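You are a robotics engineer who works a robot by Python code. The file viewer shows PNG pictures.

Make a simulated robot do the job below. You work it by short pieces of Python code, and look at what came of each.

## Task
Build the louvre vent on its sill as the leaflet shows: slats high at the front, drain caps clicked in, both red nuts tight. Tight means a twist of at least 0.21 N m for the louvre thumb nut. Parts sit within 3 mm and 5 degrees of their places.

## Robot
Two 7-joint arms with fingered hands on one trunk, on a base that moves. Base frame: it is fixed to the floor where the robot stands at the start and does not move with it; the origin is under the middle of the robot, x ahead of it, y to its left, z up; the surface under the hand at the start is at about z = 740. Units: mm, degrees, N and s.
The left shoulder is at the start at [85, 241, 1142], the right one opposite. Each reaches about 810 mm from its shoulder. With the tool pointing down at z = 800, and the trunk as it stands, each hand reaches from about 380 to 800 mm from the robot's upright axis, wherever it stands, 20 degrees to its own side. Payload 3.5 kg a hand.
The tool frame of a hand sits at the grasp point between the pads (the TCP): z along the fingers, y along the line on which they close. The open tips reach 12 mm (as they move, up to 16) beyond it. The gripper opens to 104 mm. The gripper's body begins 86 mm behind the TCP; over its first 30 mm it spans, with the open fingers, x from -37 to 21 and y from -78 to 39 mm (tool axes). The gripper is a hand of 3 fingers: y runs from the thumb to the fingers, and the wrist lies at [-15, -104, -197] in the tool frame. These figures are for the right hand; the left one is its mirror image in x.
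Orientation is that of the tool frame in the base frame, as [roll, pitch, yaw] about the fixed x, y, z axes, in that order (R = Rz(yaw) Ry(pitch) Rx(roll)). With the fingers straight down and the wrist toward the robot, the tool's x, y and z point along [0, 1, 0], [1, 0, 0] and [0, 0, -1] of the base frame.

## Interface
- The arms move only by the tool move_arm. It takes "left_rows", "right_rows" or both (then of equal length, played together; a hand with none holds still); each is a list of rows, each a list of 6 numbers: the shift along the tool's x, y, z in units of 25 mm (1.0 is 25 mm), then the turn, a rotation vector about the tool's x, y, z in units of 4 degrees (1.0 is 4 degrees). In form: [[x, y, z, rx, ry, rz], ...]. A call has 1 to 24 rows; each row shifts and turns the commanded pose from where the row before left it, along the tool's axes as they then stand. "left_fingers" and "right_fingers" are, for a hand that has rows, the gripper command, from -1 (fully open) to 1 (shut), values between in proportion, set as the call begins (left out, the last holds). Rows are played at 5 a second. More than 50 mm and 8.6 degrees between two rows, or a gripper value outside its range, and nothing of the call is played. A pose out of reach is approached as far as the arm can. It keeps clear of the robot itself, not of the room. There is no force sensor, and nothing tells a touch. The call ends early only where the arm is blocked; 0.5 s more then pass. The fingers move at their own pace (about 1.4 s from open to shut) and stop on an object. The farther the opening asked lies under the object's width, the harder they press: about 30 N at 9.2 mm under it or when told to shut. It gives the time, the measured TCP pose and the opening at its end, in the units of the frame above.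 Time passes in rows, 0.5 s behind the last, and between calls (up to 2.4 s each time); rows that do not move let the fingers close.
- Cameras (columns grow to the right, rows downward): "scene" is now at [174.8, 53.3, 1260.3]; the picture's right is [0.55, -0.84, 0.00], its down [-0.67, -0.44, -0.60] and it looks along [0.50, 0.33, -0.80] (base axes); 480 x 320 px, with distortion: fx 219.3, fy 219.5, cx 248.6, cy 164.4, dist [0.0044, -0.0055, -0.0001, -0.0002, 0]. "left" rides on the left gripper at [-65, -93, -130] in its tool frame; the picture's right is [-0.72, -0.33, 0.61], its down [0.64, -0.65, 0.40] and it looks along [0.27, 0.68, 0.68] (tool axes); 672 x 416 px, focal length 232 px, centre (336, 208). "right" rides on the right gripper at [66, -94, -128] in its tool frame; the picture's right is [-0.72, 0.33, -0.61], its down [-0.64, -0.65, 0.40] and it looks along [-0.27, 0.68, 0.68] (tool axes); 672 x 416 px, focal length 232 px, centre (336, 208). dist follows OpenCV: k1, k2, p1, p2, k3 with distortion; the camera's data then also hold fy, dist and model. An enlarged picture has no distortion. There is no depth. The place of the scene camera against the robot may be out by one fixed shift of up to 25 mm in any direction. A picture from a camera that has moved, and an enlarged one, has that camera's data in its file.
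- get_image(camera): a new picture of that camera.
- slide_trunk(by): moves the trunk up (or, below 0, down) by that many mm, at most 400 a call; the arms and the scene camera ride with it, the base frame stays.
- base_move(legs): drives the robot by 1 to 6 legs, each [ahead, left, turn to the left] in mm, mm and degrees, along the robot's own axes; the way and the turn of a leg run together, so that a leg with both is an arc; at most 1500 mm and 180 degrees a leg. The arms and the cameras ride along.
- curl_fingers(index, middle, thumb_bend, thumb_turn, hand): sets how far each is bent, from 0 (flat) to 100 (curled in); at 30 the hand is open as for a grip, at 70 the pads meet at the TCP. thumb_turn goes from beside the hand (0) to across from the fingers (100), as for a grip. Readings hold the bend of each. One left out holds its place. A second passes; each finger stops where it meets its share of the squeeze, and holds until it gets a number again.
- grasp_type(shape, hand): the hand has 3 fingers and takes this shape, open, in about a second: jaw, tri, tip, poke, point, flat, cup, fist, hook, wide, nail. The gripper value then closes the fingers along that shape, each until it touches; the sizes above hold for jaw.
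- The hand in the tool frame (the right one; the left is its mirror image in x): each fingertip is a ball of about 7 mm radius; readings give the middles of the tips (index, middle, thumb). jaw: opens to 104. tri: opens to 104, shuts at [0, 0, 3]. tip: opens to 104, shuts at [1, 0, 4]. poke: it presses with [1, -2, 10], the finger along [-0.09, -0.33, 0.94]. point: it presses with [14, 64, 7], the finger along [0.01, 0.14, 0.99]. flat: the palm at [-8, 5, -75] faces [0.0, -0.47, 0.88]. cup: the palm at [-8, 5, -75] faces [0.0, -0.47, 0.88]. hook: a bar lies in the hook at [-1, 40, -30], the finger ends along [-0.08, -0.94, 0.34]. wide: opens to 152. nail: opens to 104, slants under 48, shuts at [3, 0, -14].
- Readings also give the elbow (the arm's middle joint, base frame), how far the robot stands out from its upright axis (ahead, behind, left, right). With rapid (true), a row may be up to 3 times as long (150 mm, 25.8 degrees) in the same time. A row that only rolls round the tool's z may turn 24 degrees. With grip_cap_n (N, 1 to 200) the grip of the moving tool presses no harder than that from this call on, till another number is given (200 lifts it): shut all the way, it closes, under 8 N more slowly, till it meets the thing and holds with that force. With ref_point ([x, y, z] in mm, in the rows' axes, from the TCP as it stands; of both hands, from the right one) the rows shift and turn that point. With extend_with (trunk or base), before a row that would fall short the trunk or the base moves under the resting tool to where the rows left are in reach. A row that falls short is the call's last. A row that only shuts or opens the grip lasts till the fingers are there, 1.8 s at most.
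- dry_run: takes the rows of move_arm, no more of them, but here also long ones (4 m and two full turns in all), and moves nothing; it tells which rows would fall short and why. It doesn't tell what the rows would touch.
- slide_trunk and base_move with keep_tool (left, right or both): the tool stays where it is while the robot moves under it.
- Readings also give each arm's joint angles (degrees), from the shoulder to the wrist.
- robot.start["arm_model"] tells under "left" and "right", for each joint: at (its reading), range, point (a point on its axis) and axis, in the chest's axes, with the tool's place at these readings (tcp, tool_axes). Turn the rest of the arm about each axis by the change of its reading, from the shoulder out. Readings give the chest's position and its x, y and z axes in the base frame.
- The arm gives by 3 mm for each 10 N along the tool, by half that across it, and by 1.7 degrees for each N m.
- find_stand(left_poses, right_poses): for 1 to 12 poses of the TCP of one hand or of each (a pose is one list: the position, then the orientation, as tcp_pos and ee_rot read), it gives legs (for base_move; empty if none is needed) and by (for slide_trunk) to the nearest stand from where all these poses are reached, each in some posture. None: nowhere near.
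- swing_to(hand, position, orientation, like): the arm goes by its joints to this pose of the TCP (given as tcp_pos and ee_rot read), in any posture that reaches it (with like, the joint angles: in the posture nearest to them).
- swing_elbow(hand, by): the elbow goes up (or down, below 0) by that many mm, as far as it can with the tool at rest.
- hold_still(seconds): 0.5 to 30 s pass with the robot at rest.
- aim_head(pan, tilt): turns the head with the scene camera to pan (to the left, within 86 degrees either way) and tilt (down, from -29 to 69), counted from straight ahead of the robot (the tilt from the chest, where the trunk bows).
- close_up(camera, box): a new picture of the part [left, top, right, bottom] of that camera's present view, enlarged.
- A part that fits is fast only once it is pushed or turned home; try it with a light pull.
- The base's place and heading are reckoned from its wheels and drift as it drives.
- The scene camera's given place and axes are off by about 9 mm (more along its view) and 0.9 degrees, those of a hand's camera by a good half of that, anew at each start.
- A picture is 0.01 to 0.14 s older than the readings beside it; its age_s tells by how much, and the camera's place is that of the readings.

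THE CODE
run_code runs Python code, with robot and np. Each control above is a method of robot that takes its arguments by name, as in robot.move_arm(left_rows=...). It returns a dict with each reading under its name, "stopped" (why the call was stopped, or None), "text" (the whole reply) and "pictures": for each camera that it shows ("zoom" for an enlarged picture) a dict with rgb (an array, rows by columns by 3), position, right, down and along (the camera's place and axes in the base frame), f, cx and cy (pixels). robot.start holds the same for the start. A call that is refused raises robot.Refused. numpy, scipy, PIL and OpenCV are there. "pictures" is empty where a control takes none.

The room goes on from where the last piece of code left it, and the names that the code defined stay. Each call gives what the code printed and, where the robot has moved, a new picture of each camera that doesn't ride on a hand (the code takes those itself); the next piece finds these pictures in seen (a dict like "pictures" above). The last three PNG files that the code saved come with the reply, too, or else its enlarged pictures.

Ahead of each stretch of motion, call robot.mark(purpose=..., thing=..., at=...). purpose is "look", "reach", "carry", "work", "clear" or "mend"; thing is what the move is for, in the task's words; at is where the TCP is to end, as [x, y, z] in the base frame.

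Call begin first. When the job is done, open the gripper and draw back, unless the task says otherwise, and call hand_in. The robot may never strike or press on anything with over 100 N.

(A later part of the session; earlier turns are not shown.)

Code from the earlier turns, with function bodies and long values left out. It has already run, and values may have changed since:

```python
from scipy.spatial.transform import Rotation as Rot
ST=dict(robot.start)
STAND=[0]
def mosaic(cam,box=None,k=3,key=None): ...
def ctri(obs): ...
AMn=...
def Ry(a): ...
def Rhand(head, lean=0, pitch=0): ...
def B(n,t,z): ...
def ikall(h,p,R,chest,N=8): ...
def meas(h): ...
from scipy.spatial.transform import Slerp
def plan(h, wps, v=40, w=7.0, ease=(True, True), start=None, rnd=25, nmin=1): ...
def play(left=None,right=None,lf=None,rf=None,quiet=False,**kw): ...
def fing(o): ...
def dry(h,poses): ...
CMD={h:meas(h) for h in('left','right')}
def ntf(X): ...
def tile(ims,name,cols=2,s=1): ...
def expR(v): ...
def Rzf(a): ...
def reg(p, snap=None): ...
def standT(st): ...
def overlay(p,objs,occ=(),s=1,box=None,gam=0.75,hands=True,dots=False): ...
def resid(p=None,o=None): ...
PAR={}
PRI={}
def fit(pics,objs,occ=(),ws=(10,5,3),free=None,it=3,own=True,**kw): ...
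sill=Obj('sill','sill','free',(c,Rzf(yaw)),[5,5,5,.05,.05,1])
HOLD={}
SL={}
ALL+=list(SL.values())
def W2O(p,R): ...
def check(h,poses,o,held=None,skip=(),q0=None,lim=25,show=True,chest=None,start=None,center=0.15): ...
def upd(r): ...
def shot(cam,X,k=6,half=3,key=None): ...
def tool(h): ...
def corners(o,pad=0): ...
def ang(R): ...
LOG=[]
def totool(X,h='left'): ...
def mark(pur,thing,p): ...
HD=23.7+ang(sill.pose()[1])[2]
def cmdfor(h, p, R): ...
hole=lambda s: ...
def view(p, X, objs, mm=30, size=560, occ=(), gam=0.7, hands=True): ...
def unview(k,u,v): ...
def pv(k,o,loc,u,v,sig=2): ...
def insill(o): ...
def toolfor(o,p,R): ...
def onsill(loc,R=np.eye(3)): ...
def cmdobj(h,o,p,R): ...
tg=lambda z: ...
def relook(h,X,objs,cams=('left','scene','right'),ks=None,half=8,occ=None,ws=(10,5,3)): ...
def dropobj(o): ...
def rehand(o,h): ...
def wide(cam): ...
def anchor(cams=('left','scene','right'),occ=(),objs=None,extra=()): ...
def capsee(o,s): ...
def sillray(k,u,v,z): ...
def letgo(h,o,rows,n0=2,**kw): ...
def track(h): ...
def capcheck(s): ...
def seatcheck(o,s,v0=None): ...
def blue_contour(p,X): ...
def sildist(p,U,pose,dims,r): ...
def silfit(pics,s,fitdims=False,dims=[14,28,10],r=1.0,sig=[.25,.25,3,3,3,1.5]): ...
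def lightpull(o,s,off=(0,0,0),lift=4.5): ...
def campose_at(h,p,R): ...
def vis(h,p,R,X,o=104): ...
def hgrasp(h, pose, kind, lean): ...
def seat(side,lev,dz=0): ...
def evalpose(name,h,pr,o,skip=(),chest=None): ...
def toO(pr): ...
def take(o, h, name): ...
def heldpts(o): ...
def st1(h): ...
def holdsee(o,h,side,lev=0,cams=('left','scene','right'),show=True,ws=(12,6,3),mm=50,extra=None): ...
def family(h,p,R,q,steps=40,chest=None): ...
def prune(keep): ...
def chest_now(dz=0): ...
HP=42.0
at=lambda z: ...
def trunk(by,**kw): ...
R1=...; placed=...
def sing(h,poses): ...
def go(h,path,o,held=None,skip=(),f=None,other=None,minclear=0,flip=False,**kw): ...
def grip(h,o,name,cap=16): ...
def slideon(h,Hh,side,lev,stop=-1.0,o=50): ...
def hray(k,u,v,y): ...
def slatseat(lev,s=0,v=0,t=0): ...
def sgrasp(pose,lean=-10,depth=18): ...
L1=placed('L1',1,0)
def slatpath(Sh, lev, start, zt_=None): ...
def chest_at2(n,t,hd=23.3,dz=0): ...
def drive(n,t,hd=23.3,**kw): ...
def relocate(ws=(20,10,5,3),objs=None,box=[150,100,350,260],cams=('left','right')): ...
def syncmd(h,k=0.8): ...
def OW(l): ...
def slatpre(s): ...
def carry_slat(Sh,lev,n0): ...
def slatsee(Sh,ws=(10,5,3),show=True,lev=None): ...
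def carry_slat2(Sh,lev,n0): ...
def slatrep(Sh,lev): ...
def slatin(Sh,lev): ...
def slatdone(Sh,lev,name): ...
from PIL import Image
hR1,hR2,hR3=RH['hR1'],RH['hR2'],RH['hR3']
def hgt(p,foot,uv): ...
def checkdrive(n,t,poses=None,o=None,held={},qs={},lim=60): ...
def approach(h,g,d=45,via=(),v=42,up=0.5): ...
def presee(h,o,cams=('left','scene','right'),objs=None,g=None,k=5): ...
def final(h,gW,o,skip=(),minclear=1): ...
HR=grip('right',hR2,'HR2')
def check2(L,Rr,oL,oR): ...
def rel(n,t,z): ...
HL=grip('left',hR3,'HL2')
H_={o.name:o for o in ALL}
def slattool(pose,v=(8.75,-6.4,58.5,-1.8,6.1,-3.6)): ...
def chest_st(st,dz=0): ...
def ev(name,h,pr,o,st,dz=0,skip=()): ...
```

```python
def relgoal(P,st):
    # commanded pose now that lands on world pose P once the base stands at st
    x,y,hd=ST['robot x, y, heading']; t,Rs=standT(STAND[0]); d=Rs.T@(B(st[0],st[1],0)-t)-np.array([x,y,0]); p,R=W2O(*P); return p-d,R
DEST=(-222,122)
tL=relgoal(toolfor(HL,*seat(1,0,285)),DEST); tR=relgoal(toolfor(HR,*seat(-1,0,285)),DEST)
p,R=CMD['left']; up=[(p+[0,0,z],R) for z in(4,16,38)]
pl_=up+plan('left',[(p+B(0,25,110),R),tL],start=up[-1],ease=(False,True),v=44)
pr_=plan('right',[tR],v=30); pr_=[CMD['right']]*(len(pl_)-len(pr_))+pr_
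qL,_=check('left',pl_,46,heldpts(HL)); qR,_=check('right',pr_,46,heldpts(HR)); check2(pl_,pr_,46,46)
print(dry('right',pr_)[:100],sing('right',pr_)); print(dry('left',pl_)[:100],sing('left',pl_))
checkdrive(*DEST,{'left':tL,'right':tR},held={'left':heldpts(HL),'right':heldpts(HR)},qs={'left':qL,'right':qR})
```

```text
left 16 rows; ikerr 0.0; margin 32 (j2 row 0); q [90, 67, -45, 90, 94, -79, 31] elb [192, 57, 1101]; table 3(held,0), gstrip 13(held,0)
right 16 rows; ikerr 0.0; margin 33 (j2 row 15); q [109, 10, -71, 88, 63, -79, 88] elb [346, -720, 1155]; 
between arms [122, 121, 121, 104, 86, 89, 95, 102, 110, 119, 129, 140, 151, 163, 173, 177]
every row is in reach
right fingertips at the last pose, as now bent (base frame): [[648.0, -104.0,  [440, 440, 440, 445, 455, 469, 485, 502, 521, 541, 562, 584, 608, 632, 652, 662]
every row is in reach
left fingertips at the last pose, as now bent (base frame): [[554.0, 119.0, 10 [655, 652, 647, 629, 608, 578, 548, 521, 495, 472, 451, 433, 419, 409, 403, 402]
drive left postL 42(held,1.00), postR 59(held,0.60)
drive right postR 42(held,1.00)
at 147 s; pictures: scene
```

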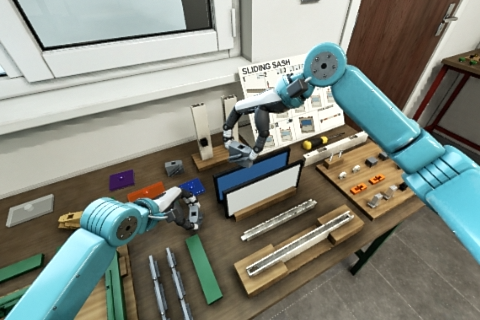

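```python
mark('carry','slat holders',W2O(*toolfor(HL,*seat(1,1)))[0]); play(left=pl_,right=pr_,quiet=True); st1('left'); st1('right')
checkdrive(*DEST,held={'left':heldpts(HL),'right':heldpts(HR)}); print(ST['stands out'],ST['chest position'])
assert abs(meas('left')[0]-CMD['left'][0]).max()<5 and abs(meas('right')[0]-CMD['right'][0]).max()<5
r=upd(robot.aim_head(pan=24,tilt=44))
drive(*DEST)
ps=reg(mosaic('scene',None,3)); Image.fromarray(overlay(ps,[sill,R1,L1],hands=False)).save('a.png')
```

```text
left read-cmd [-0.4 -0.5  1.7] [-0.03 -0.1  -0.42] open 45.0 elb [ 232.   23. 1047.] q [75, 53, -14, 90, 78, -96, 30]
right read-cmd [-0.1  0.3 -0.9] [ 0.19 -0.4  -0.13] open 45.2 elb [ 351. -686. 1097.] q [96, 3, -54, 89, 49, -92, 81]
drive left postL 42(held,1.00), postR 59(held,0.60)
drive right postR 42(held,1.00)
[632.0, 240.0, 548.0, 308.0] [211.1, -402.9, 1114.3]
left read-cmd [-2.1  4.   1.7] [-0.03 -0.1  -0.32] open 45.0 elb [  58.  608. 1048.] q [75, 54, -14, 90, 78, -96, 30]
right read-cmd [-2.5  2.5 -0.6] [ 0.08  0.12 -0.15] open 45.2 elb [ 181. -102. 1096.] q [96, 3, -54, 88, 49, -92, 80]
robot [-222.  129.    0.] 23.3 [632.0, 240.0, 548.0, 307.0]
at 156 s; pictures: scene, a.png
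```

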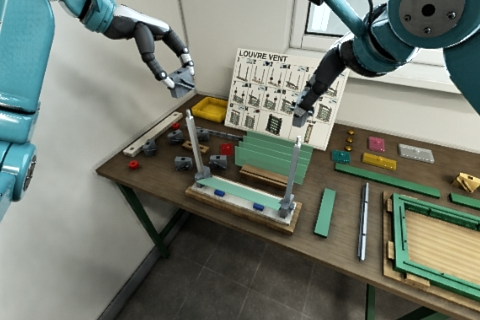

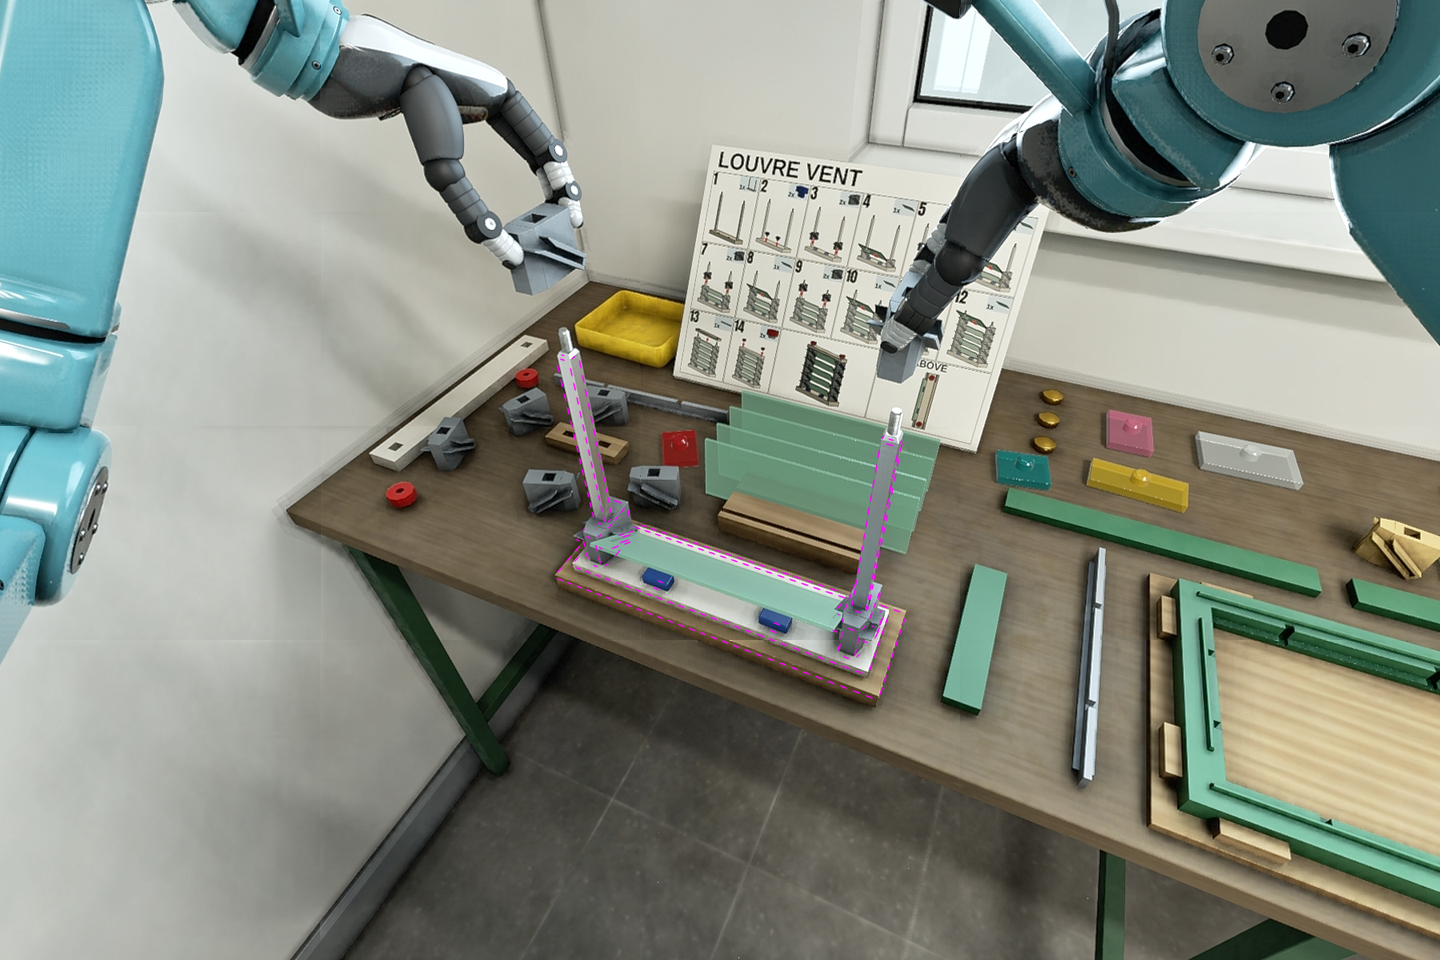

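```python
ps=relocate(objs=[o for o in ALL if o.geo not in('cap','nut') and o.name!='hR1']); track('left'); track('right')
def both(HL,HR,lev=0,ws=(12,6,3)):
    rehand(HL,'left'); rehand(HR,'right'); out=[]
    for h,o,side in(('left',HL,1),('right',HR,-1)):
        X=np.vstack([corners(o),onsill([0,128*side,205])[0]]); out.append([shot(h,X,4,6),shot('scene',X,6,6)])
    pw=[wide('left'),wide('right'),reg(mosaic('scene',[170,100,350,258],4))]; P=out[0]+out[1]
    fit(P+pw,[sill]+[x for x in ALL if x.geo in('holder','slat') and x.name!='hR1'],ALL+[HL,HR],ws=(6,4,3),free=[p['d'] for p in pw]+['stand%d'%STAND[0]],seg=30); track('left'); track('right')
    for o,ps in zip((HL,HR),out):
        fit(ps,[o],ALL,ws=ws,seg=14); print('in hand',PAR[o.pn],'in sill',insill(o),resid(o=o.name))
    tile([view(p_,o.pose()[0]+[0,0,-5],[o,sill],60,480) for o,ps in zip((HL,HR),out) for p_ in ps],'b.png',2); return out
out=both(HL,HR)
```

```text
stand4 [ 4.15 -8.95 -0.03] [array([-0.4, -0.4, -0.3, -0. , -0. , -0. ]), array([ 0.6, -0.4, -0.7,  0. ,  0. ,  0. ]), array([-0.3,  0.6, -0.8, -0.1,  0.1,  0. ])]
true-cmd [-2.42  3.81  0.41 -0.   -0.08 -0.22]
true-cmd [-2.32  3.78 -1.32 -0.01  0.13 -0.13]
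true-cmd [-2.41  3.76  0.37  0.01 -0.09 -0.22]
true-cmd [-2.36  3.81 -1.29 -0.01  0.13 -0.14]
in hand [16.49 -0.27 28.36 -0.41 -0.75  0.34] in sill (array([ -1.68, 131.07, 284.65]), array([  -0.07,   -0.24, -179.47])) ['left_80/HL2 n76 med0.25 in92%', 'scene_80/HL2 n73 med0.37 in82%']
in hand [-15.    -1.4   31.67  -1.75  -1.17  -0.14] in sill (array([  -1.21, -124.17,  281.47]), array([ -2.32,  -1.04, 179.7 ])) ['right_80/HR2 n89 med0.45 in90%', 'scene_80/HR2 n48 med0.29 in92%']
at 156 s; pictures: b.png
```

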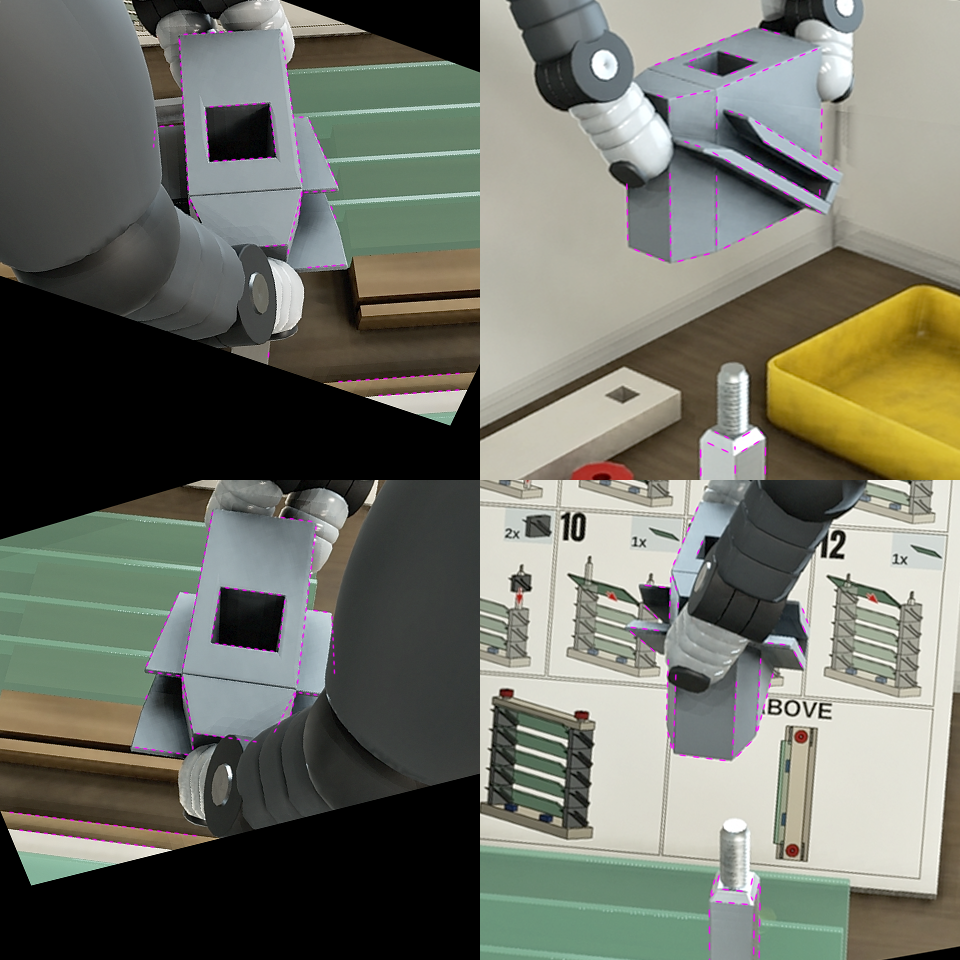

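```python
for h in CMD: CMD[h]=(CMD[h][0]+[-2.4,3.8,0],CMD[h][1])
gl=cmdobj('left',HL,*seat(1,0,251)); gr=cmdobj('right',HR,*seat(-1,0,251))
pl_=plan('left',[gl],v=14,nmin=4); pr_=plan('right',[gr],v=14,nmin=4); print(len(pl_),len(pr_),dry('left',pl_)[:30],dry('right',pr_)[:30])
play(left=pl_,right=pr_,quiet=True); out=both(HL,HR,ws=(6,3))
```

```text
5 4 every row is in reach
left fin every row is in reach
right fi
true-cmd [-0.16 -0.26  0.53  0.05  0.13 -0.21]
true-cmd [ 0.02  0.21 -1.35  0.07  0.08 -0.15]
in hand [16.44 -0.55 27.92 -0.26 -0.49 -0.75] in sill (array([ -0.61, 128.09, 251.57]), array([  0.02,   0.08, 178.92])) ['left_81/HL2 n80 med0.35 in92%', 'scene_81/HL2 n69 med0.29 in81%']
in hand [-14.85  -1.43  31.69  -1.95  -1.15  -0.14] in sill (array([   0.07, -127.63,  250.98]), array([ -0.25,   0.09, 179.98])) ['right_81/HR2 n86 med0.46 in81%', 'scene_81/HR2 n46 med0.36 in89%']
at 157 s; pictures: scene, b.png
```

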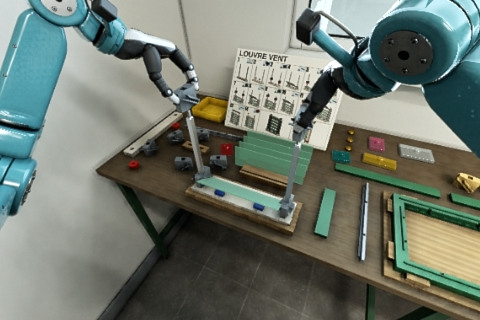

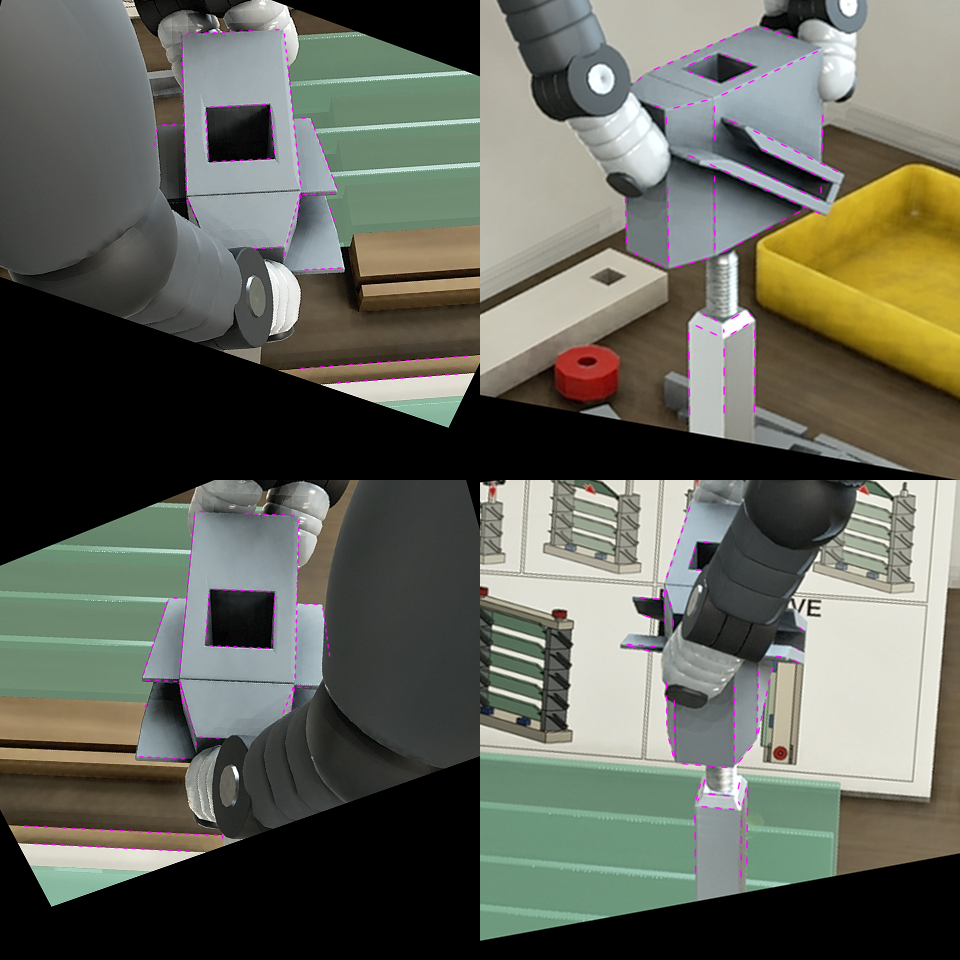

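```python
def slide2(items,lev,stop=-1.0,o=50):
    F={};Rr={}
    for h,Hh,side in items:
        g=cmdobj(h,Hh,*seat(side,0,0)); at=lambda z:(g[0]+[0,0,z],g[1]); zs=HP*lev
        F[h]=[at(z) for z in(248,245,240,233,227,222,216)]
        Rr[h]=plan(h,[at(zs+stop+5)],v=28,start=F[h][-1])+[at(zs+stop+1.5),at(zs+stop)]
        q,best=check(h,F[h]+Rr[h],o,lim=18); t=dry(h,F[h]+Rr[h])
        if not t.startswith('every') or min(v[0] for v in best.values())<1: print(t); raise RuntimeError('not played')
    e0={h:(meas(h)[0]-CMD[h][0])[2] for h in F}
    play(**F,quiet=True)
    for h in F:
        st1(h)
    if any((meas(h)[0]-CMD[h][0])[2]-e0[h]>2.8 for h in F): raise RuntimeError('blocked')
    play(**Rr,quiet=True)
    for h in F: st1(h)
slide2([('left',HL,1),('right',HR,-1)],1)
def seated(items,lev):
    ims=[]
    for h,o,side in items:
        rehand(o,h); ps=[shot(h,corners(o),4,6),shot('scene',corners(o),6,10)]
        fit([wide(h)],[sill]+[x for x in ALL if x.geo in('holder','slat') and x.name!='hR1'],ALL+[o],ws=(6,3),free=[ps[0]['d']],seg=30)
        fit(ps,[o],ALL,ws=(8,4,3),seg=14); print(h,'in sill',insill(o),resid(o=o.name)); ims+=[view(p_,o.pose()[0]+[0,0,10],[o],60,480) for p_ in ps]
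    tile(ims,'b.png',2)
seated([('left',HL,1),('right',HR,-1)],1)
```

```text
left 17 rows; ikerr 0.0; margin 30 (j6 row 0); q [44, 67, -34, 94, 85, -48, 22] elb [-29, 642, 1009]; postL 15(finger,10), S1 15(thumb,16), L1 16(finger,16)
right 17 rows; ikerr 0.0; margin 28 (j6 row 0); q [72, 9, -70, 92, 28, -71, 84] elb [141, -133, 966]; postR 14(body,16)
left read-cmd [1.3 0.3 2.8] [ 0.07  0.03 -0.33] open 45.3 elb [  29.  616. 1012.] q [60, 55, -11, 96, 77, -87, 29]
right read-cmd [ 2.  -1.1 -0.6] [ 0.49  0.15 -0.14] open 45.2 elb [ 171. -114. 1057.] q [89, 5, -59, 93, 44, -88, 81]
left read-cmd [ 1.1 -1.   2.3] [-0.02 -0.01 -0.23] open 45.4 elb [-24. 602. 942.] q [34, 51, -8, 94, 72, -66, 17]
right read-cmd [-0.6  0.  -0.6] [ 0.49  0.15 -0.24] open 45.3 elb [ 139. -130.  962.] q [72, 9, -70, 93, 28, -71, 85]
left in sill (array([ -0.62, 127.82,  43.12]), array([  -0.31,    0.01, -178.47])) ['left_83/HL2 n65 med0.65 in63%', 'scene_83/HL2 n34 med0.77 in71%']
right in sill (array([  -0.47, -127.53,   41.55]), array([   0.03,    0.07, -179.81])) ['right_83/HR2 n77 med0.43 in81%', 'scene_83/HR2 n8 med0.89 in50%']
at 161 s; pictures: scene, b.png
```

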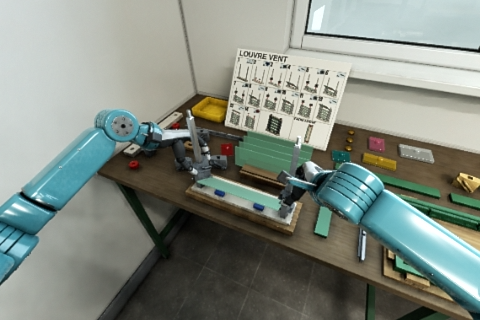

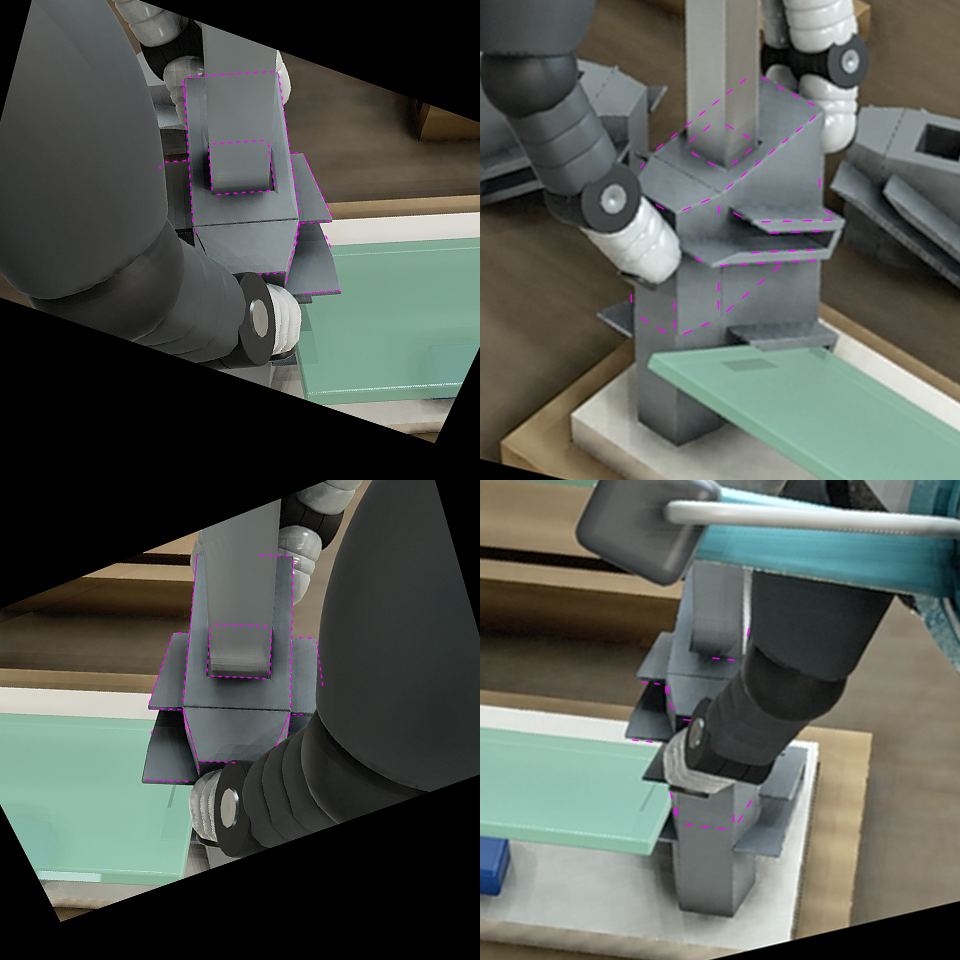

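```python
def sgrasp(pose,lean=-10,depth=16,pit=0,back=0):
    p,R=pose; Rt=R@Rhand(0,0,pit)@Rhand(0,0).T@Rhand(0,lean); return p+R@np.array([-back,0,PAR['g_slat'][2]-depth])-Rt@np.array([0.5,0,3.3]),Rt
s2=SL[1]
for i in range(1,5): print(SL[i].name,ntf(SL[i].pose()[0]),ang(SL[i].pose()[1]),insill(SL[i])[0])
for dep,pit,back,o in((18,0,0,12),(16,0,0,12),(16,0,2,12),(14,0,1.5,12),(16,5,1,12),(16,8,1,12),(15,5,1,11)):
    P=W2O(*sgrasp(s2.pose(),-10,dep,pit,back)); q0=[s for s in ikall('left',*P,None,6) if s[1][1]<100][0][1]
    q,b=check('left',[P],o,q0=q0,start=P,show=False); print(dep,pit,back,o,{k:(round(b[k][0],1),b[k][1]) for k in('slat2','slat3','postL','postR')})
```

```text
slat2 [479.7 309.  745.7] [-0.02 -0.05 -0.54] [131.08 -30.04 -23.85]
slat3 [514.  308.6 745.6] [-0.   -0.21 -0.46] [165.36 -30.06 -23.93]
slat4 [547.8 308.2 745.6] [ 0.04 -0.16 -0.51] [199.23 -29.98 -23.88]
slat5 [581.9 307.9 745.7] [ 0.03 -0.2  -0.51] [233.33 -29.88 -23.84]
18 0 0 12 {'slat2': (np.float64(3.7), 'thumb'), 'slat3': (np.float64(-3.2), 'finger'), 'postL': (np.float64(20.8), 'forearm'), 'postR': (np.float64(30.7), 'cam')}
16 0 0 12 {'slat2': (np.float64(3.7), 'finger'), 'slat3': (np.float64(-2.1), 'finger'), 'postL': (np.float64(19.3), 'forearm'), 'postR': (np.float64(30.7), 'cam')}
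16 0 2 12 {'slat2': (np.float64(1.7), 'finger'), 'slat3': (np.float64(-0.5), 'finger'), 'postL': (np.float64(20.1), 'forearm'), 'postR': (np.float64(29.9), 'cam')}
14 0 1.5 12 {'slat2': (np.float64(2.2), 'finger'), 'slat3': (np.float64(0.2), 'finger'), 'postL': (np.float64(20.1), 'forearm'), 'postR': (np.float64(30.1), 'cam')}
16 5 1 12 {'slat2': (np.float64(2.6), 'finger'), 'slat3': (np.float64(1.0), 'finger'), 'postL': (np.float64(25.6), 'forearm'), 'postR': (np.float64(26.4), 'cam')}
16 8 1 12 {'slat2': (np.float64(2.4), 'finger'), 'slat3': (np.float64(2.0), 'finger'), 'postL': (np.float64(24.6), 'forearm'), 'postR': (np.float64(25.5), 'cam')}
Traceback (most recent call last):
  File "code137", line 6, in <module>
    P=W2O(*sgrasp(s2.pose(),-10,dep,pit,back)); q0=[s for s in ikall('left',*P,None,6) if s[1][1]<100][0][1]
                                                   ~~~~~~~~~~~~~~~~~~~~~~~~~~~~~~~~~~~~~~~~~~~~~~~~~~~^^^
IndexError: list index out of range
at 161 s; pictures: none, as the robot has not moved
```

```python
def outpath(h,side,d=(3,14,34),rise=0.8):
    p,R=CMD[h]; a=W2O(np.zeros(3),sill.pose()[1])[1]@np.array([0,side,rise]); return [(p+a*x,R) for x in d]
gS=W2O(*sgrasp(s2.pose(),-10,16,5,1.5))
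Wp=lambda n,t,z,R:(W2O(B(n,t,z),np.eye(3))[0],R)
oL=outpath('left',1); oR=outpath('right',-1)
PARK=lambda:Wp(295,-70,990,Rhand(HD+58,0,15))
RL=CMD['left'][1]; Rm=Slerp([0,1],Rot.from_matrix([RL,gS[1]]))
a=plan('left',[Wp(375,540,915,RL),Wp(440,520,965,Rm(.3).as_matrix())],start=oL[-1],ease=(False,True),v=38)
b=plan('left',[Wp(492,430,960,Rm(.7).as_matrix()),(gS[0]+[0,0,95],gS[1]),(gS[0]+[0,0,32],gS[1])],start=a[-1],v=38)
pr_=oR+plan('right',[PARK()],start=oR[-1],ease=(False,True),v=44)
check('left',oL+a,64,lim=40); check('left',oL+a+b,30,lim=40); check('right',pr_,64,lim=30)
print(dry('left',oL+a+b)[:100],sing('left',oL+a+b)); print(dry('right',pr_)[:100],sing('right',pr_),len(a),len(b),len(pr_))
```

```text
left 8 rows; ikerr 0.0; margin 41 (j6 row 6); q [75, 51, -31, 67, 77, -74, 9] elb [69, 595, 1039]; S1 15(thumb,0), postL 17(finger,0), L1 20(finger,0), L1_rib 30(finger,0)
left 18 rows; ikerr 0.0; margin 41 (j6 row 6); q [73, 33, -58, 78, 44, -59, 43] elb [118, 513, 993]; postL 8(thumb,0), slat3 12(finger,17), L1 16(finger,0), slat2 17(finger,17), S1 22(thumb,0), postR 26(cam,16), L1_rib 27(finger,0), slat4 40(finger,17)
right 13 rows; ikerr 0.0; margin 27 (j4 row 8); q [76, 62, -49, 114, 95, -59, -11] elb [27, -368, 1057]; postR 15(finger,0), S1 20(thumb,0), R1 25(finger,0)
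every row is in reach
left fingertips at the last pose, as now bent (base frame): [[339.0, 489.0, 84 [388, 384, 377, 383, 395, 417, 442, 453, 464, 483, 507, 525, 534, 546, 559, 567, 570, 572]
every row is in reach
right fingertips at the last pose, as now bent (base frame): [[293.0, 93.0, 99 [654, 644, 626, 597, 569, 542, 517, 493, 471, 452, 434, 421, 416] 5 10 13
at 161 s; pictures: scene
```

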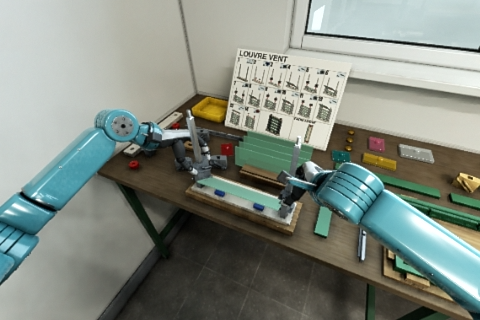

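```python
a=plan('left',[Wp(375,540,915,RL),Wp(440,520,965,Rm(.3).as_matrix()),Wp(488,410,950,Rm(.75).as_matrix())],start=oL[-1],ease=(False,True),v=32)
qa,ba=check('left',oL+a,64,lim=40); print(len(a),len(pr_)); assert min(v[0] for v in ba.values())>8 and dry('left',oL+a).startswith('every')
mark('clear','slat holders',a[-1][0])
play(left=[CMD['left']]*2+oL+a,right=[CMD['right']]*2+pr_,lf=fing(64),rf=fing(64),quiet=True); st1('left'); st1('right')
dropobj(HL); dropobj(HR); L2=placed('L2',1,1); R2=placed('R2',-1,1)
b=plan('left',[(gS[0]+[0,0,95],gS[1]),(gS[0]+[0,0,30],gS[1])],v=36)
mark('reach','glass slat',gS[0]); go('left',b,12,f=fing(12),minclear=5)
slatpre(s2)
```

```text
left 13 rows; ikerr 0.0; margin 42 (j6 row 7); q [82, 41, -47, 71, 63, -68, 24] elb [113, 550, 1043]; S1 15(thumb,0), postL 17(finger,0), L1 20(finger,0), L1_rib 30(finger,0)
10 13
left read-cmd [ 1.3 -1.9  2.2] [-0.1  -0.43  0.  ] open 63.3 elb [ 121.  528. 1010.] q [75, 34, -29, 71, 52, -76, 19]
right read-cmd [ 0.5 -0.5 -0.9] [-0.18  0.13 -0.27] open 62.9 elb [  25. -370. 1071.] q [82, 64, -56, 114, 98, -56, -11]
left 7 rows; ikerr 0.0; margin 41 (j6 row 0); q [71, 31, -53, 78, 42, -61, 41] elb [117, 509, 981]; slat2 9(finger,6), slat3 17(finger,6), postL 25(forearm,5)
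left read-cmd [-0.9 -0.6  1.6] [-0.14 -0.24 -0.36] open 11.4 elb [110. 486. 950.] q [64, 26, -39, 78, 35, -67, 32]
true-cmd [-1.01 -1.53  0.12 -0.09 -0.18 -0.31]
slat top in tool [ 4.1  1.7 17.2] ['left_85/slat2 n7 med1.94 in14%', 'left_85/slat3 n24 med1.67 in38%', 'left_85/slat4 n12 med1.28 in42%', 'left_85/slat5 n2 med1.18 in50%']
at 168 s; pictures: scene, b.png
```

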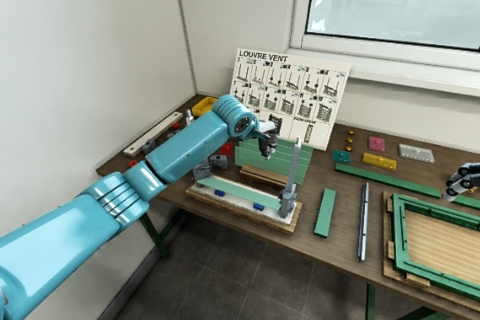

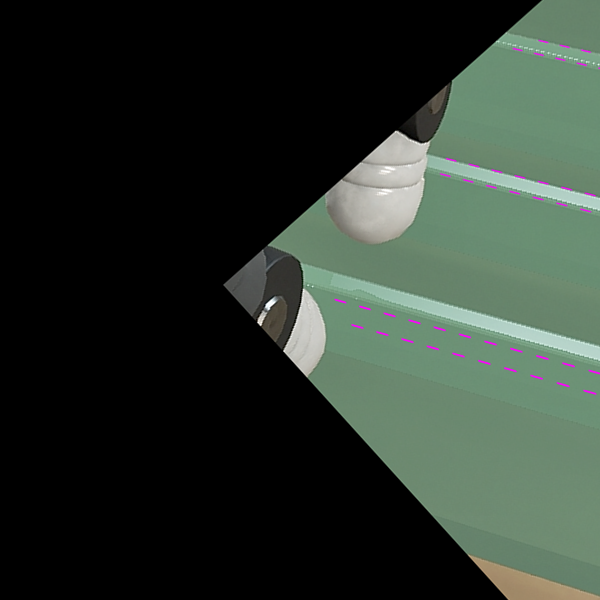

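```python
print(s2.kind,PAR[s2.pn],PRI[s2.pn]); dropobj(s2)
V=corners(s2); P=[shot('left',V[[0,1,4,5]].tolist()+[tool('left')[0]],3,8),shot('scene',V,6,6),shot('right',V,5,6)]
p0,R0=s2.pose(); PAR[s2.pn][4]+=4.0; PRI[s2.pn]=(PAR[s2.pn].copy(),np.array([1.5,2,.5,.5,4,1.]))
fit(P,[s2],ALL,ws=(10,5,3),seg=25); print(ntf(s2.pose()[0]),ang(s2.pose()[1]),resid(o='slat2'))
r=s2.pose()[0]+s2.pose()[1]@[0,-100,45]
tile([view(P[0],r,[s2,SL[2]],70,500,occ=[sill]),view(P[1],r,[s2,SL[2]],60,500,occ=[sill]),view(P[2],r,[s2,SL[2]],60,500,occ=[sill])],'b.png',3)
```

```text
free [315.04 475.74 745.71  -0.02  -0.05  -0.44] (array([314.81, 476.53, 746.86,   0.  ,   0.  ,   0.  ]), array([40. , 40. , 40. ,  0.1,  1. ,  1. ]))
[479.2 309.2 746.1] [-0.08  4.24 -0.72] ['left_85/slat2 n47 med0.80 in64%', 'scene_85/slat2 n43 med0.45 in91%', 'right_85/slat2 n38 med0.23 in89%']
at 168 s; pictures: b.png
```

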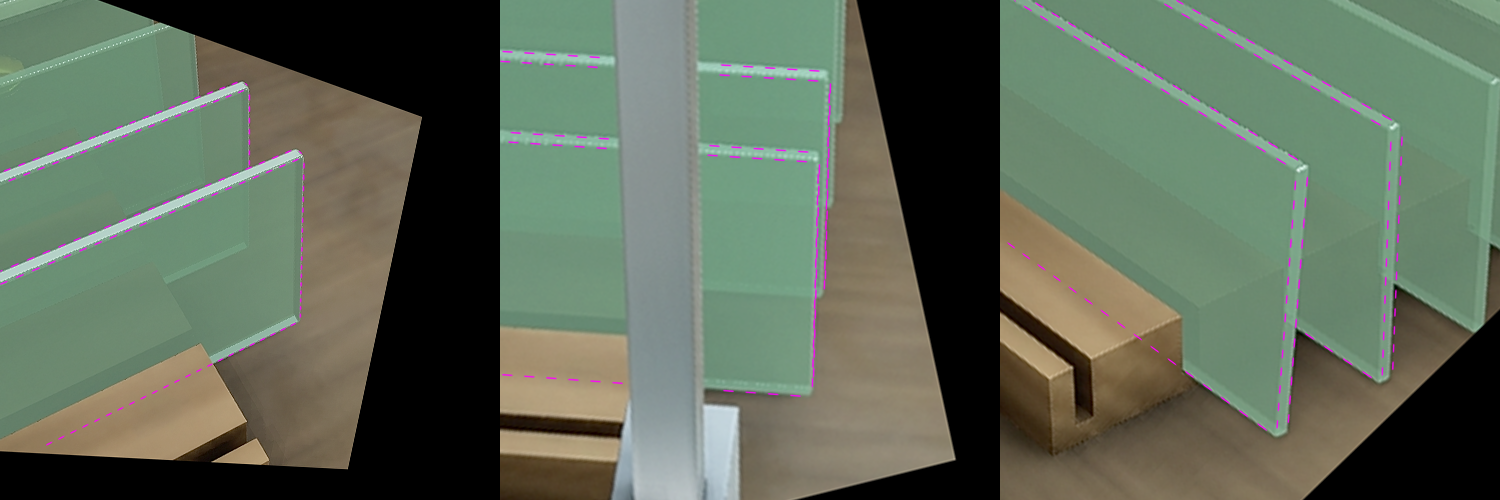

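```python
def slatpick(s,name,back=2.5,pit=5,depth=16,lean=-10):
    p,R=s.pose(); yaw=np.degrees(np.arctan2(R[1,1],R[0,1]))-90; Ru=Rzf(yaw); mid=p+R@[0,0,9]; pu=mid-Ru@[0,0,9]
    off=(p+R@[0,0,74.6]-pu)@Ru[:,0]; g=cmdfor('left',*sgrasp((pu,Ru),lean,depth,pit,back)); ex=W2O(p,Ru)[1][:,0]
    d=max(0,off-1.0+back); at=lambda z,x:(g[0]+[0,0,z]+ex*x,g[1]); path=[at(depth+9,d*.9),at(depth+2,d),at(depth-4,d*.9),at(6,d*.45),at(2,d*.12),at(0,0)]
    print('top offset',off.round(1)); go('left',path,11.4,skip=(s.name,),minclear=-.5)
    dropobj(s); s.R0=Ru; PAR[s.pn]=np.r_[pu,0,-back/50*57,0]
    play(left=[CMD['left']]*2,lf=1,grip_cap_n=22,quiet=True); print('opening',ST['left_opening'],ST['left_fingertips']); st1('left')
    pw=wide('left'); fit([pw],[x for x in ALL if x is not s and x.geo!='cap' and x.name!='hR1'],[s],ws=(6,3),free=[pw['d']],seg=30)
    Sh=take(s,'left',name); slatsee(Sh,ws=(14,7,3)); return Sh
Sh=slatpick(s2,'Sh2')
```

```text
top offset 4.8
left 6 rows; ikerr 0.0; margin 49 (j2 row 0); q [66, 29, -49, 75, 38, -59, 38] elb [111, 497, 961]; slat3 0(finger,4)
left read-cmd [ 2.5 -1.3 12.9] [ 0.85 -1.53 -0.46] open 11.3 elb [106. 480. 946.] q [62, 25, -39, 76, 33, -63, 32]
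opening 0.0 [[-0.7, 7.1, 2.8], [10.9, 6.3, 3.5], [1.7, -6.0, 1.5]]
left read-cmd [ 0.3 -2.6  0.4] [ 0.09  0.08 -0.47] open 0.0 elb [106. 479. 942.] q [62, 25, -40, 75, 34, -63, 32]
true-cmd [-0.31 -1.55  0.47  0.13  0.17 -0.39]
in hand [11.43 -3.07 61.17 -0.19  1.39  0.44] in sill (array([131.25, -29.08, -23.47]), array([-0.14, -1.54,  0.41])) ['left_87/Sh2 n44 med0.22 in89%', 'scene_87/Sh2 n19 med0.32 in95%', 'right_87/Sh2 n28 med0.30 in96%']
at 170 s; pictures: scene, b.png
```

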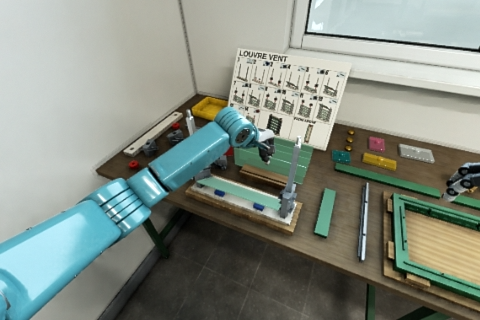

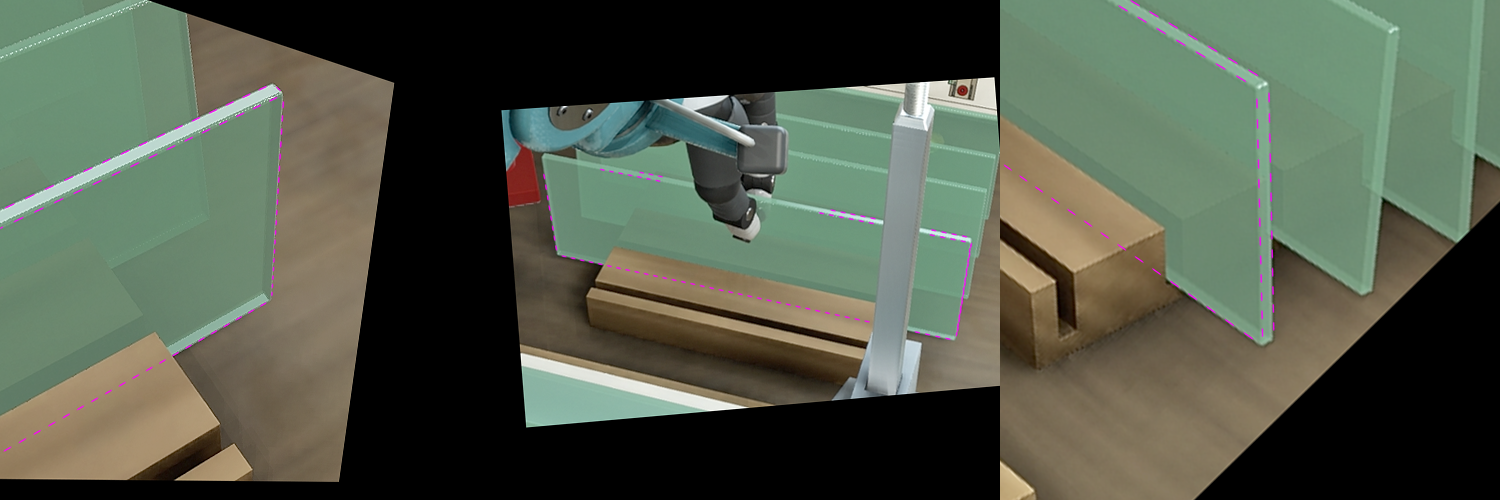

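```python
for l in LOG:
    if l['st']['left_opening']<3: print(l['snap'],l['st']['left_opening'],l['st']['left_fingertips'],l['st'].get('left_bend'))
T=tool('left')[0]; X=np.array([T+[0,0,35],T-[0,0,25],T+B(45,0,0),T-B(30,0,0)])
P=[shot('left',X,4,25),shot('scene',X,6,10),shot('right',X,6,15)]
tile([view(p,T+B(8,0,8),[SL[2]],45,500,occ=[sill]) for p in P],'b.png',3)
```

```text
17 0.0 [[-7.0, 2.3, 2.6], [12.2, 0.0, 2.4], [0.1, 2.2, 0.8]] [71.0, 72.0, 70.0, 100.0]
18 0.0 [[-5.3, 3.0, 1.8], [12.2, 0.0, 2.4], [1.9, 2.8, 1.1]] [72.0, 72.0, 70.0, 100.0]
19 0.0 [[-5.7, 2.8, 3.8], [12.2, 0.0, 2.4], [2.6, 2.9, 1.2]] [71.0, 72.0, 70.0, 100.0]
33 0.0 [[-5.4, -0.2, 3.4], [10.1, 2.9, 2.5], [1.5, -1.1, 0.8]] [71.0, 71.0, 73.0, 100.0]
34 0.0 [[-5.4, -0.2, 3.4], [10.1, 2.9, 2.5], [1.5, -1.1, 0.8]] [71.0, 71.0, 73.0, 100.0]
35 0.0 [[-6.7, 2.3, 2.9], [10.1, 2.9, 2.5], [2.1, -0.8, 0.6]] [71.0, 71.0, 73.0, 100.0]
36 0.0 [[-6.2, -0.3, 3.0], [9.0, 4.3, 3.0], [0.6, 3.1, -0.7]] [72.0, 71.0, 72.0, 100.0]
37 0.0 [[-6.3, -3.3, 1.9], [8.3, 3.6, 3.9], [0.6, 3.1, -0.7]] [73.0, 71.0, 72.0, 100.0]
38 0.0 [[-6.3, -3.3, 1.9], [10.2, 4.1, 3.1], [1.8, 4.5, 0.1]] [73.0, 71.0, 72.0, 100.0]
62 0.7 [[-5.9, 6.1, 3.7], [10.1, 7.0, 2.5], [0.2, -6.6, 1.6]] [70.0, 70.0, 70.0, 100.0]
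63 0.8 [[-5.1, 6.3, 3.7], [10.1, 7.0, 2.5], [0.2, -6.6, 1.6]] [70.0, 70.0, 70.0, 100.0]
64 0.8 [[-7.2, 5.1, 2.8], [10.1, 7.0, 2.5], [0.2, -6.6, 1.6]] [70.0, 70.0, 70.0, 100.0]
65 0.8 [[-7.2, 5.1, 2.8], [10.1, 7.0, 2.5], [0.2, -6.6, 1.6]] [70.0, 70.0, 70.0, 100.0]
66 0.8 [[-7.2, 5.1, 2.8], [10.1, 7.0, 2.5], [0.2, -6.6, 1.6]] [71.0, 70.0, 70.0, 100.0]
67 0.8 [[-7.2, 5.1, 2.8], [10.1, 7.0, 2.5], [0.2, -6.6, 1.6]] [70.0, 70.0, 70.0, 100.0]
87 0.0 [[-0.7, 7.1, 2.8], [10.9, 6.3, 3.5], [1.7, -6.0, 1.5]] [70.0, 70.0, 70.0, 100.0]
at 170 s; pictures: b.png
```

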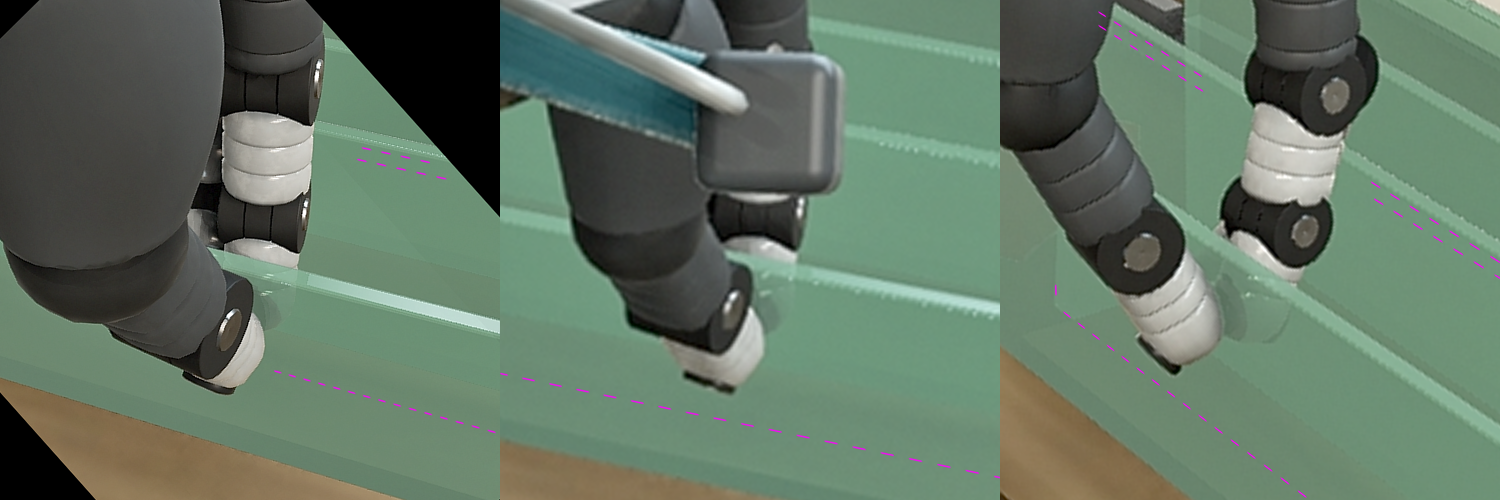

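```python
def tri_views(obs):
    return ctri([(unview(k,u,v)[0],unview(k,u,v)[1]) for k,u,v in obs])
for nm,obs in(('DIP',[(-3,303,222),(-1,305,229),(-2,300,212)]),('PIP',[(-3,317,78),(-1,335,96)]),('thumb IP',[(-3,230,328),(-1,144,251),(-2,233,309)])):
    X,e=tri_views(obs); print(nm,totool(X),e)
def refit_slat(s,lean0=None):
    dropobj(s); V=corners(s); P=[shot('left',V[[0,1,4,5]].tolist()+[tool('left')[0]],3,8),shot('scene',V,6,6),shot('right',V,5,6)]
    if lean0 is not None: PAR[s.pn][4]=lean0
    PRI[s.pn]=(PAR[s.pn].copy(),np.array([1.5,2,.5,.5,4,1.])); fit(P,[s],[x for x in ALL if x.geo!='slat'],ws=(8,5,3),seg=25); print(s.name,ntf(s.pose()[0]),ang(s.pose()[1]),resid(o=s.name))
    r=s.pose()[0]+s.pose()[1]@[0,-100,45]
    tile([view(p,r,[s],65,500,occ=[sill]) for p in P],'b.png',3)
refit_slat(SL[2],4)
```

```text
DIP [ -9.6  15.2 -10.7] [1.0, 0.58, 0.53]
PIP [-12.7  24.6 -34.3] [0.17, 0.17]
thumb IP [ -8.1 -15.9 -17.5] [0.52, 0.08, 0.46]
slat3 [513.1 308.5 746.1] [-0.22  4.29 -0.83] ['left_87/slat3 n40 med0.14 in100%', 'scene_87/slat3 n19 med0.14 in100%', 'right_87/slat3 n29 med0.16 in100%']
at 170 s; pictures: b.png
```

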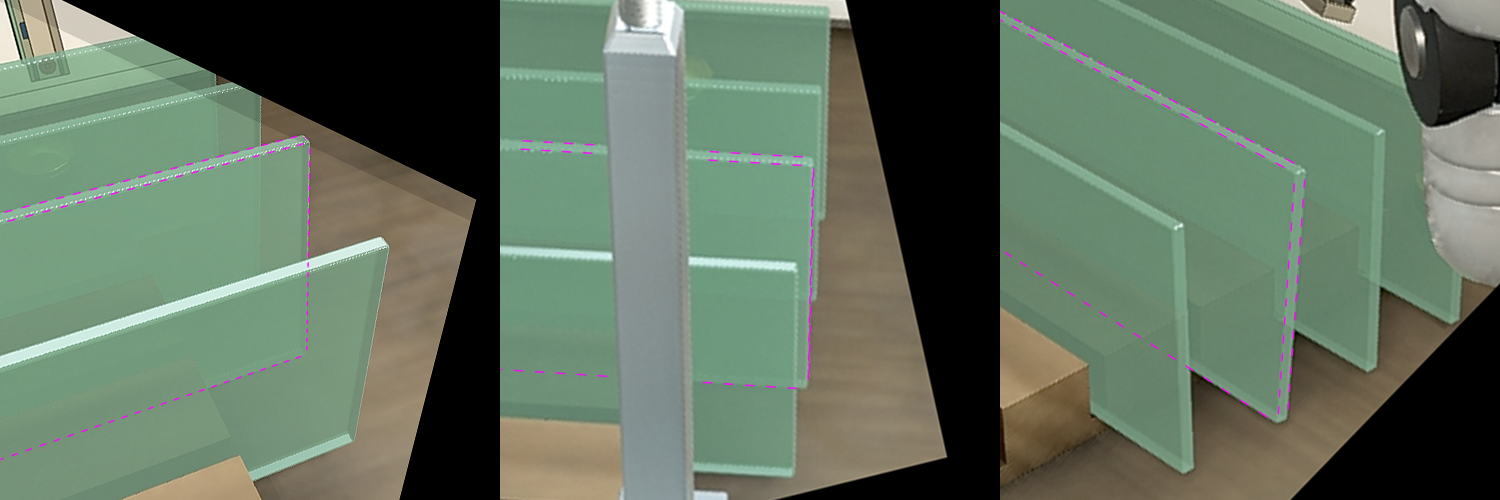

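```python
def carry_full(Sh,lev,n0,s=69):
    P=lambda n,t,z,yaw,pit:W2O(*toolfor(Sh,*onsill([n,t,z],Rzf(yaw)@Ry(-pit)))); zb=max(66,HP*(lev+1)+16); p,R=CMD['left']
    up=[(p+[0,0,z],R) for z in(3,11,24)]
    w=[P(n0-2,-30,max(30,zb-45),0,1.5),P(min(n0-14,125),-20,zb,-8,0),P(55,-2,zb,-24,0),P(0,0,zb,-26,0),P(-62,0,zb,-24,8),P(-52,0,zb+6,-6,35)]
    old=PAR[Sh.pn].copy(); PAR[Sh.pn]+=[-.7,-3,0,-1,3,-2]
    w.append(W2O(*toolfor(Sh,*slatseat(lev,s+7,6)))); last=W2O(*toolfor(Sh,*slatseat(lev,s,1))); PAR[Sh.pn]=old
    return up+plan('left',w,start=up[-1],ease=(False,True),rnd=18,v=33,w=6.6)+[last]
path=carry_full(Sh,1,131); check('left',path,4,heldpts(Sh),lim=30); print(dry('left',path)[:200],sing('left',path))
```

```text
left 23 rows; ikerr 20.0; margin 2 (j4 row 15); q [17, 64, -53, 136, -68, -60, 111] elb [-91, 632, 960]; rack -11(held,1), table 7(held,0), slat3 9(finger,0), R2 11(held,22), postR 12(held,8), postL 13(held,11), L2 14(held,22), L2_rib 20(held,22), R2_rib 21(held,22), h3 27(held,0), h3_rib 27(held,0)
left hand would fall short: row 17, 18, 19, 20, 21 (row 17: joint 4 at its end (1 is at the shoulder); short by 5.0 mm and 7.0 degrees; another posture of the arm reaches the last pose; with extend_wi [578, 577, 575, 570, 563, 554, 534, 511, 486, 458, 421, 381, 354, 339, 329, 324, 324, 330, 341, 358, 373, 382, 388]
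at 170 s; pictures: scene
```

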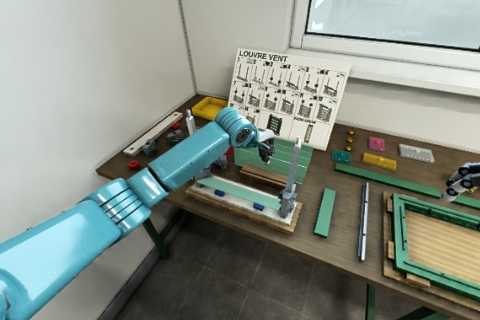

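```python
p,R=CMD['left']
mark('carry','glass slat',W2O(*toolfor(Sh,*slatseat(1)))[0])
go('left',[(p+[0,0,z],R) for z in(3,11,21,27)],4,heldpts(Sh),skip=('rack',))
trunk(60)
rehand(Sh,'left'); slatsee(Sh);
```

```text
left 4 rows; ikerr 0.0; margin 49 (j2 row 0); q [67, 29, -46, 77, 38, -64, 37] elb [114, 497, 967]; table 7(held,0), slat3 9(finger,0)
left read-cmd [ 0.1 -1.5  2.8] [ 0.09  0.08 -0.47] open 0.0 elb [113. 487. 952.] q [64, 26, -39, 78, 35, -67, 32]
left read-cmd [ 0.4 -1.4  1.6] [-0.32  0.02 -0.48] open 0.0 elb [  97.  442. 1002.] q [59, 16, -26, 70, 28, -68, 21]
right read-cmd [ 0.9 -0.4 -3.2] [-0.17  0.23 -0.17] open 62.9 elb [  27. -340. 1081.] q [64, 53, -36, 109, 90, -69, -14]
chest [-202.0, 55.4, 1173.4] 9.0 [-268.0, 486.0]
true-cmd [-0.37 -1.22 -0.34 -0.1   0.08 -0.47]
in hand [11.79 -6.64 59.81 -0.27  4.77 -0.29] in sill (array([127.61, -28.5 ,  63.69]), array([-0.44,  1.85, -0.41])) ['left_89/Sh2 n9 med0.87 in67%', 'scene_89/Sh2 n32 med0.89 in56%', 'right_89/Sh2 n18 med1.13 in44%']
at 173 s; pictures: scene, b.png
```

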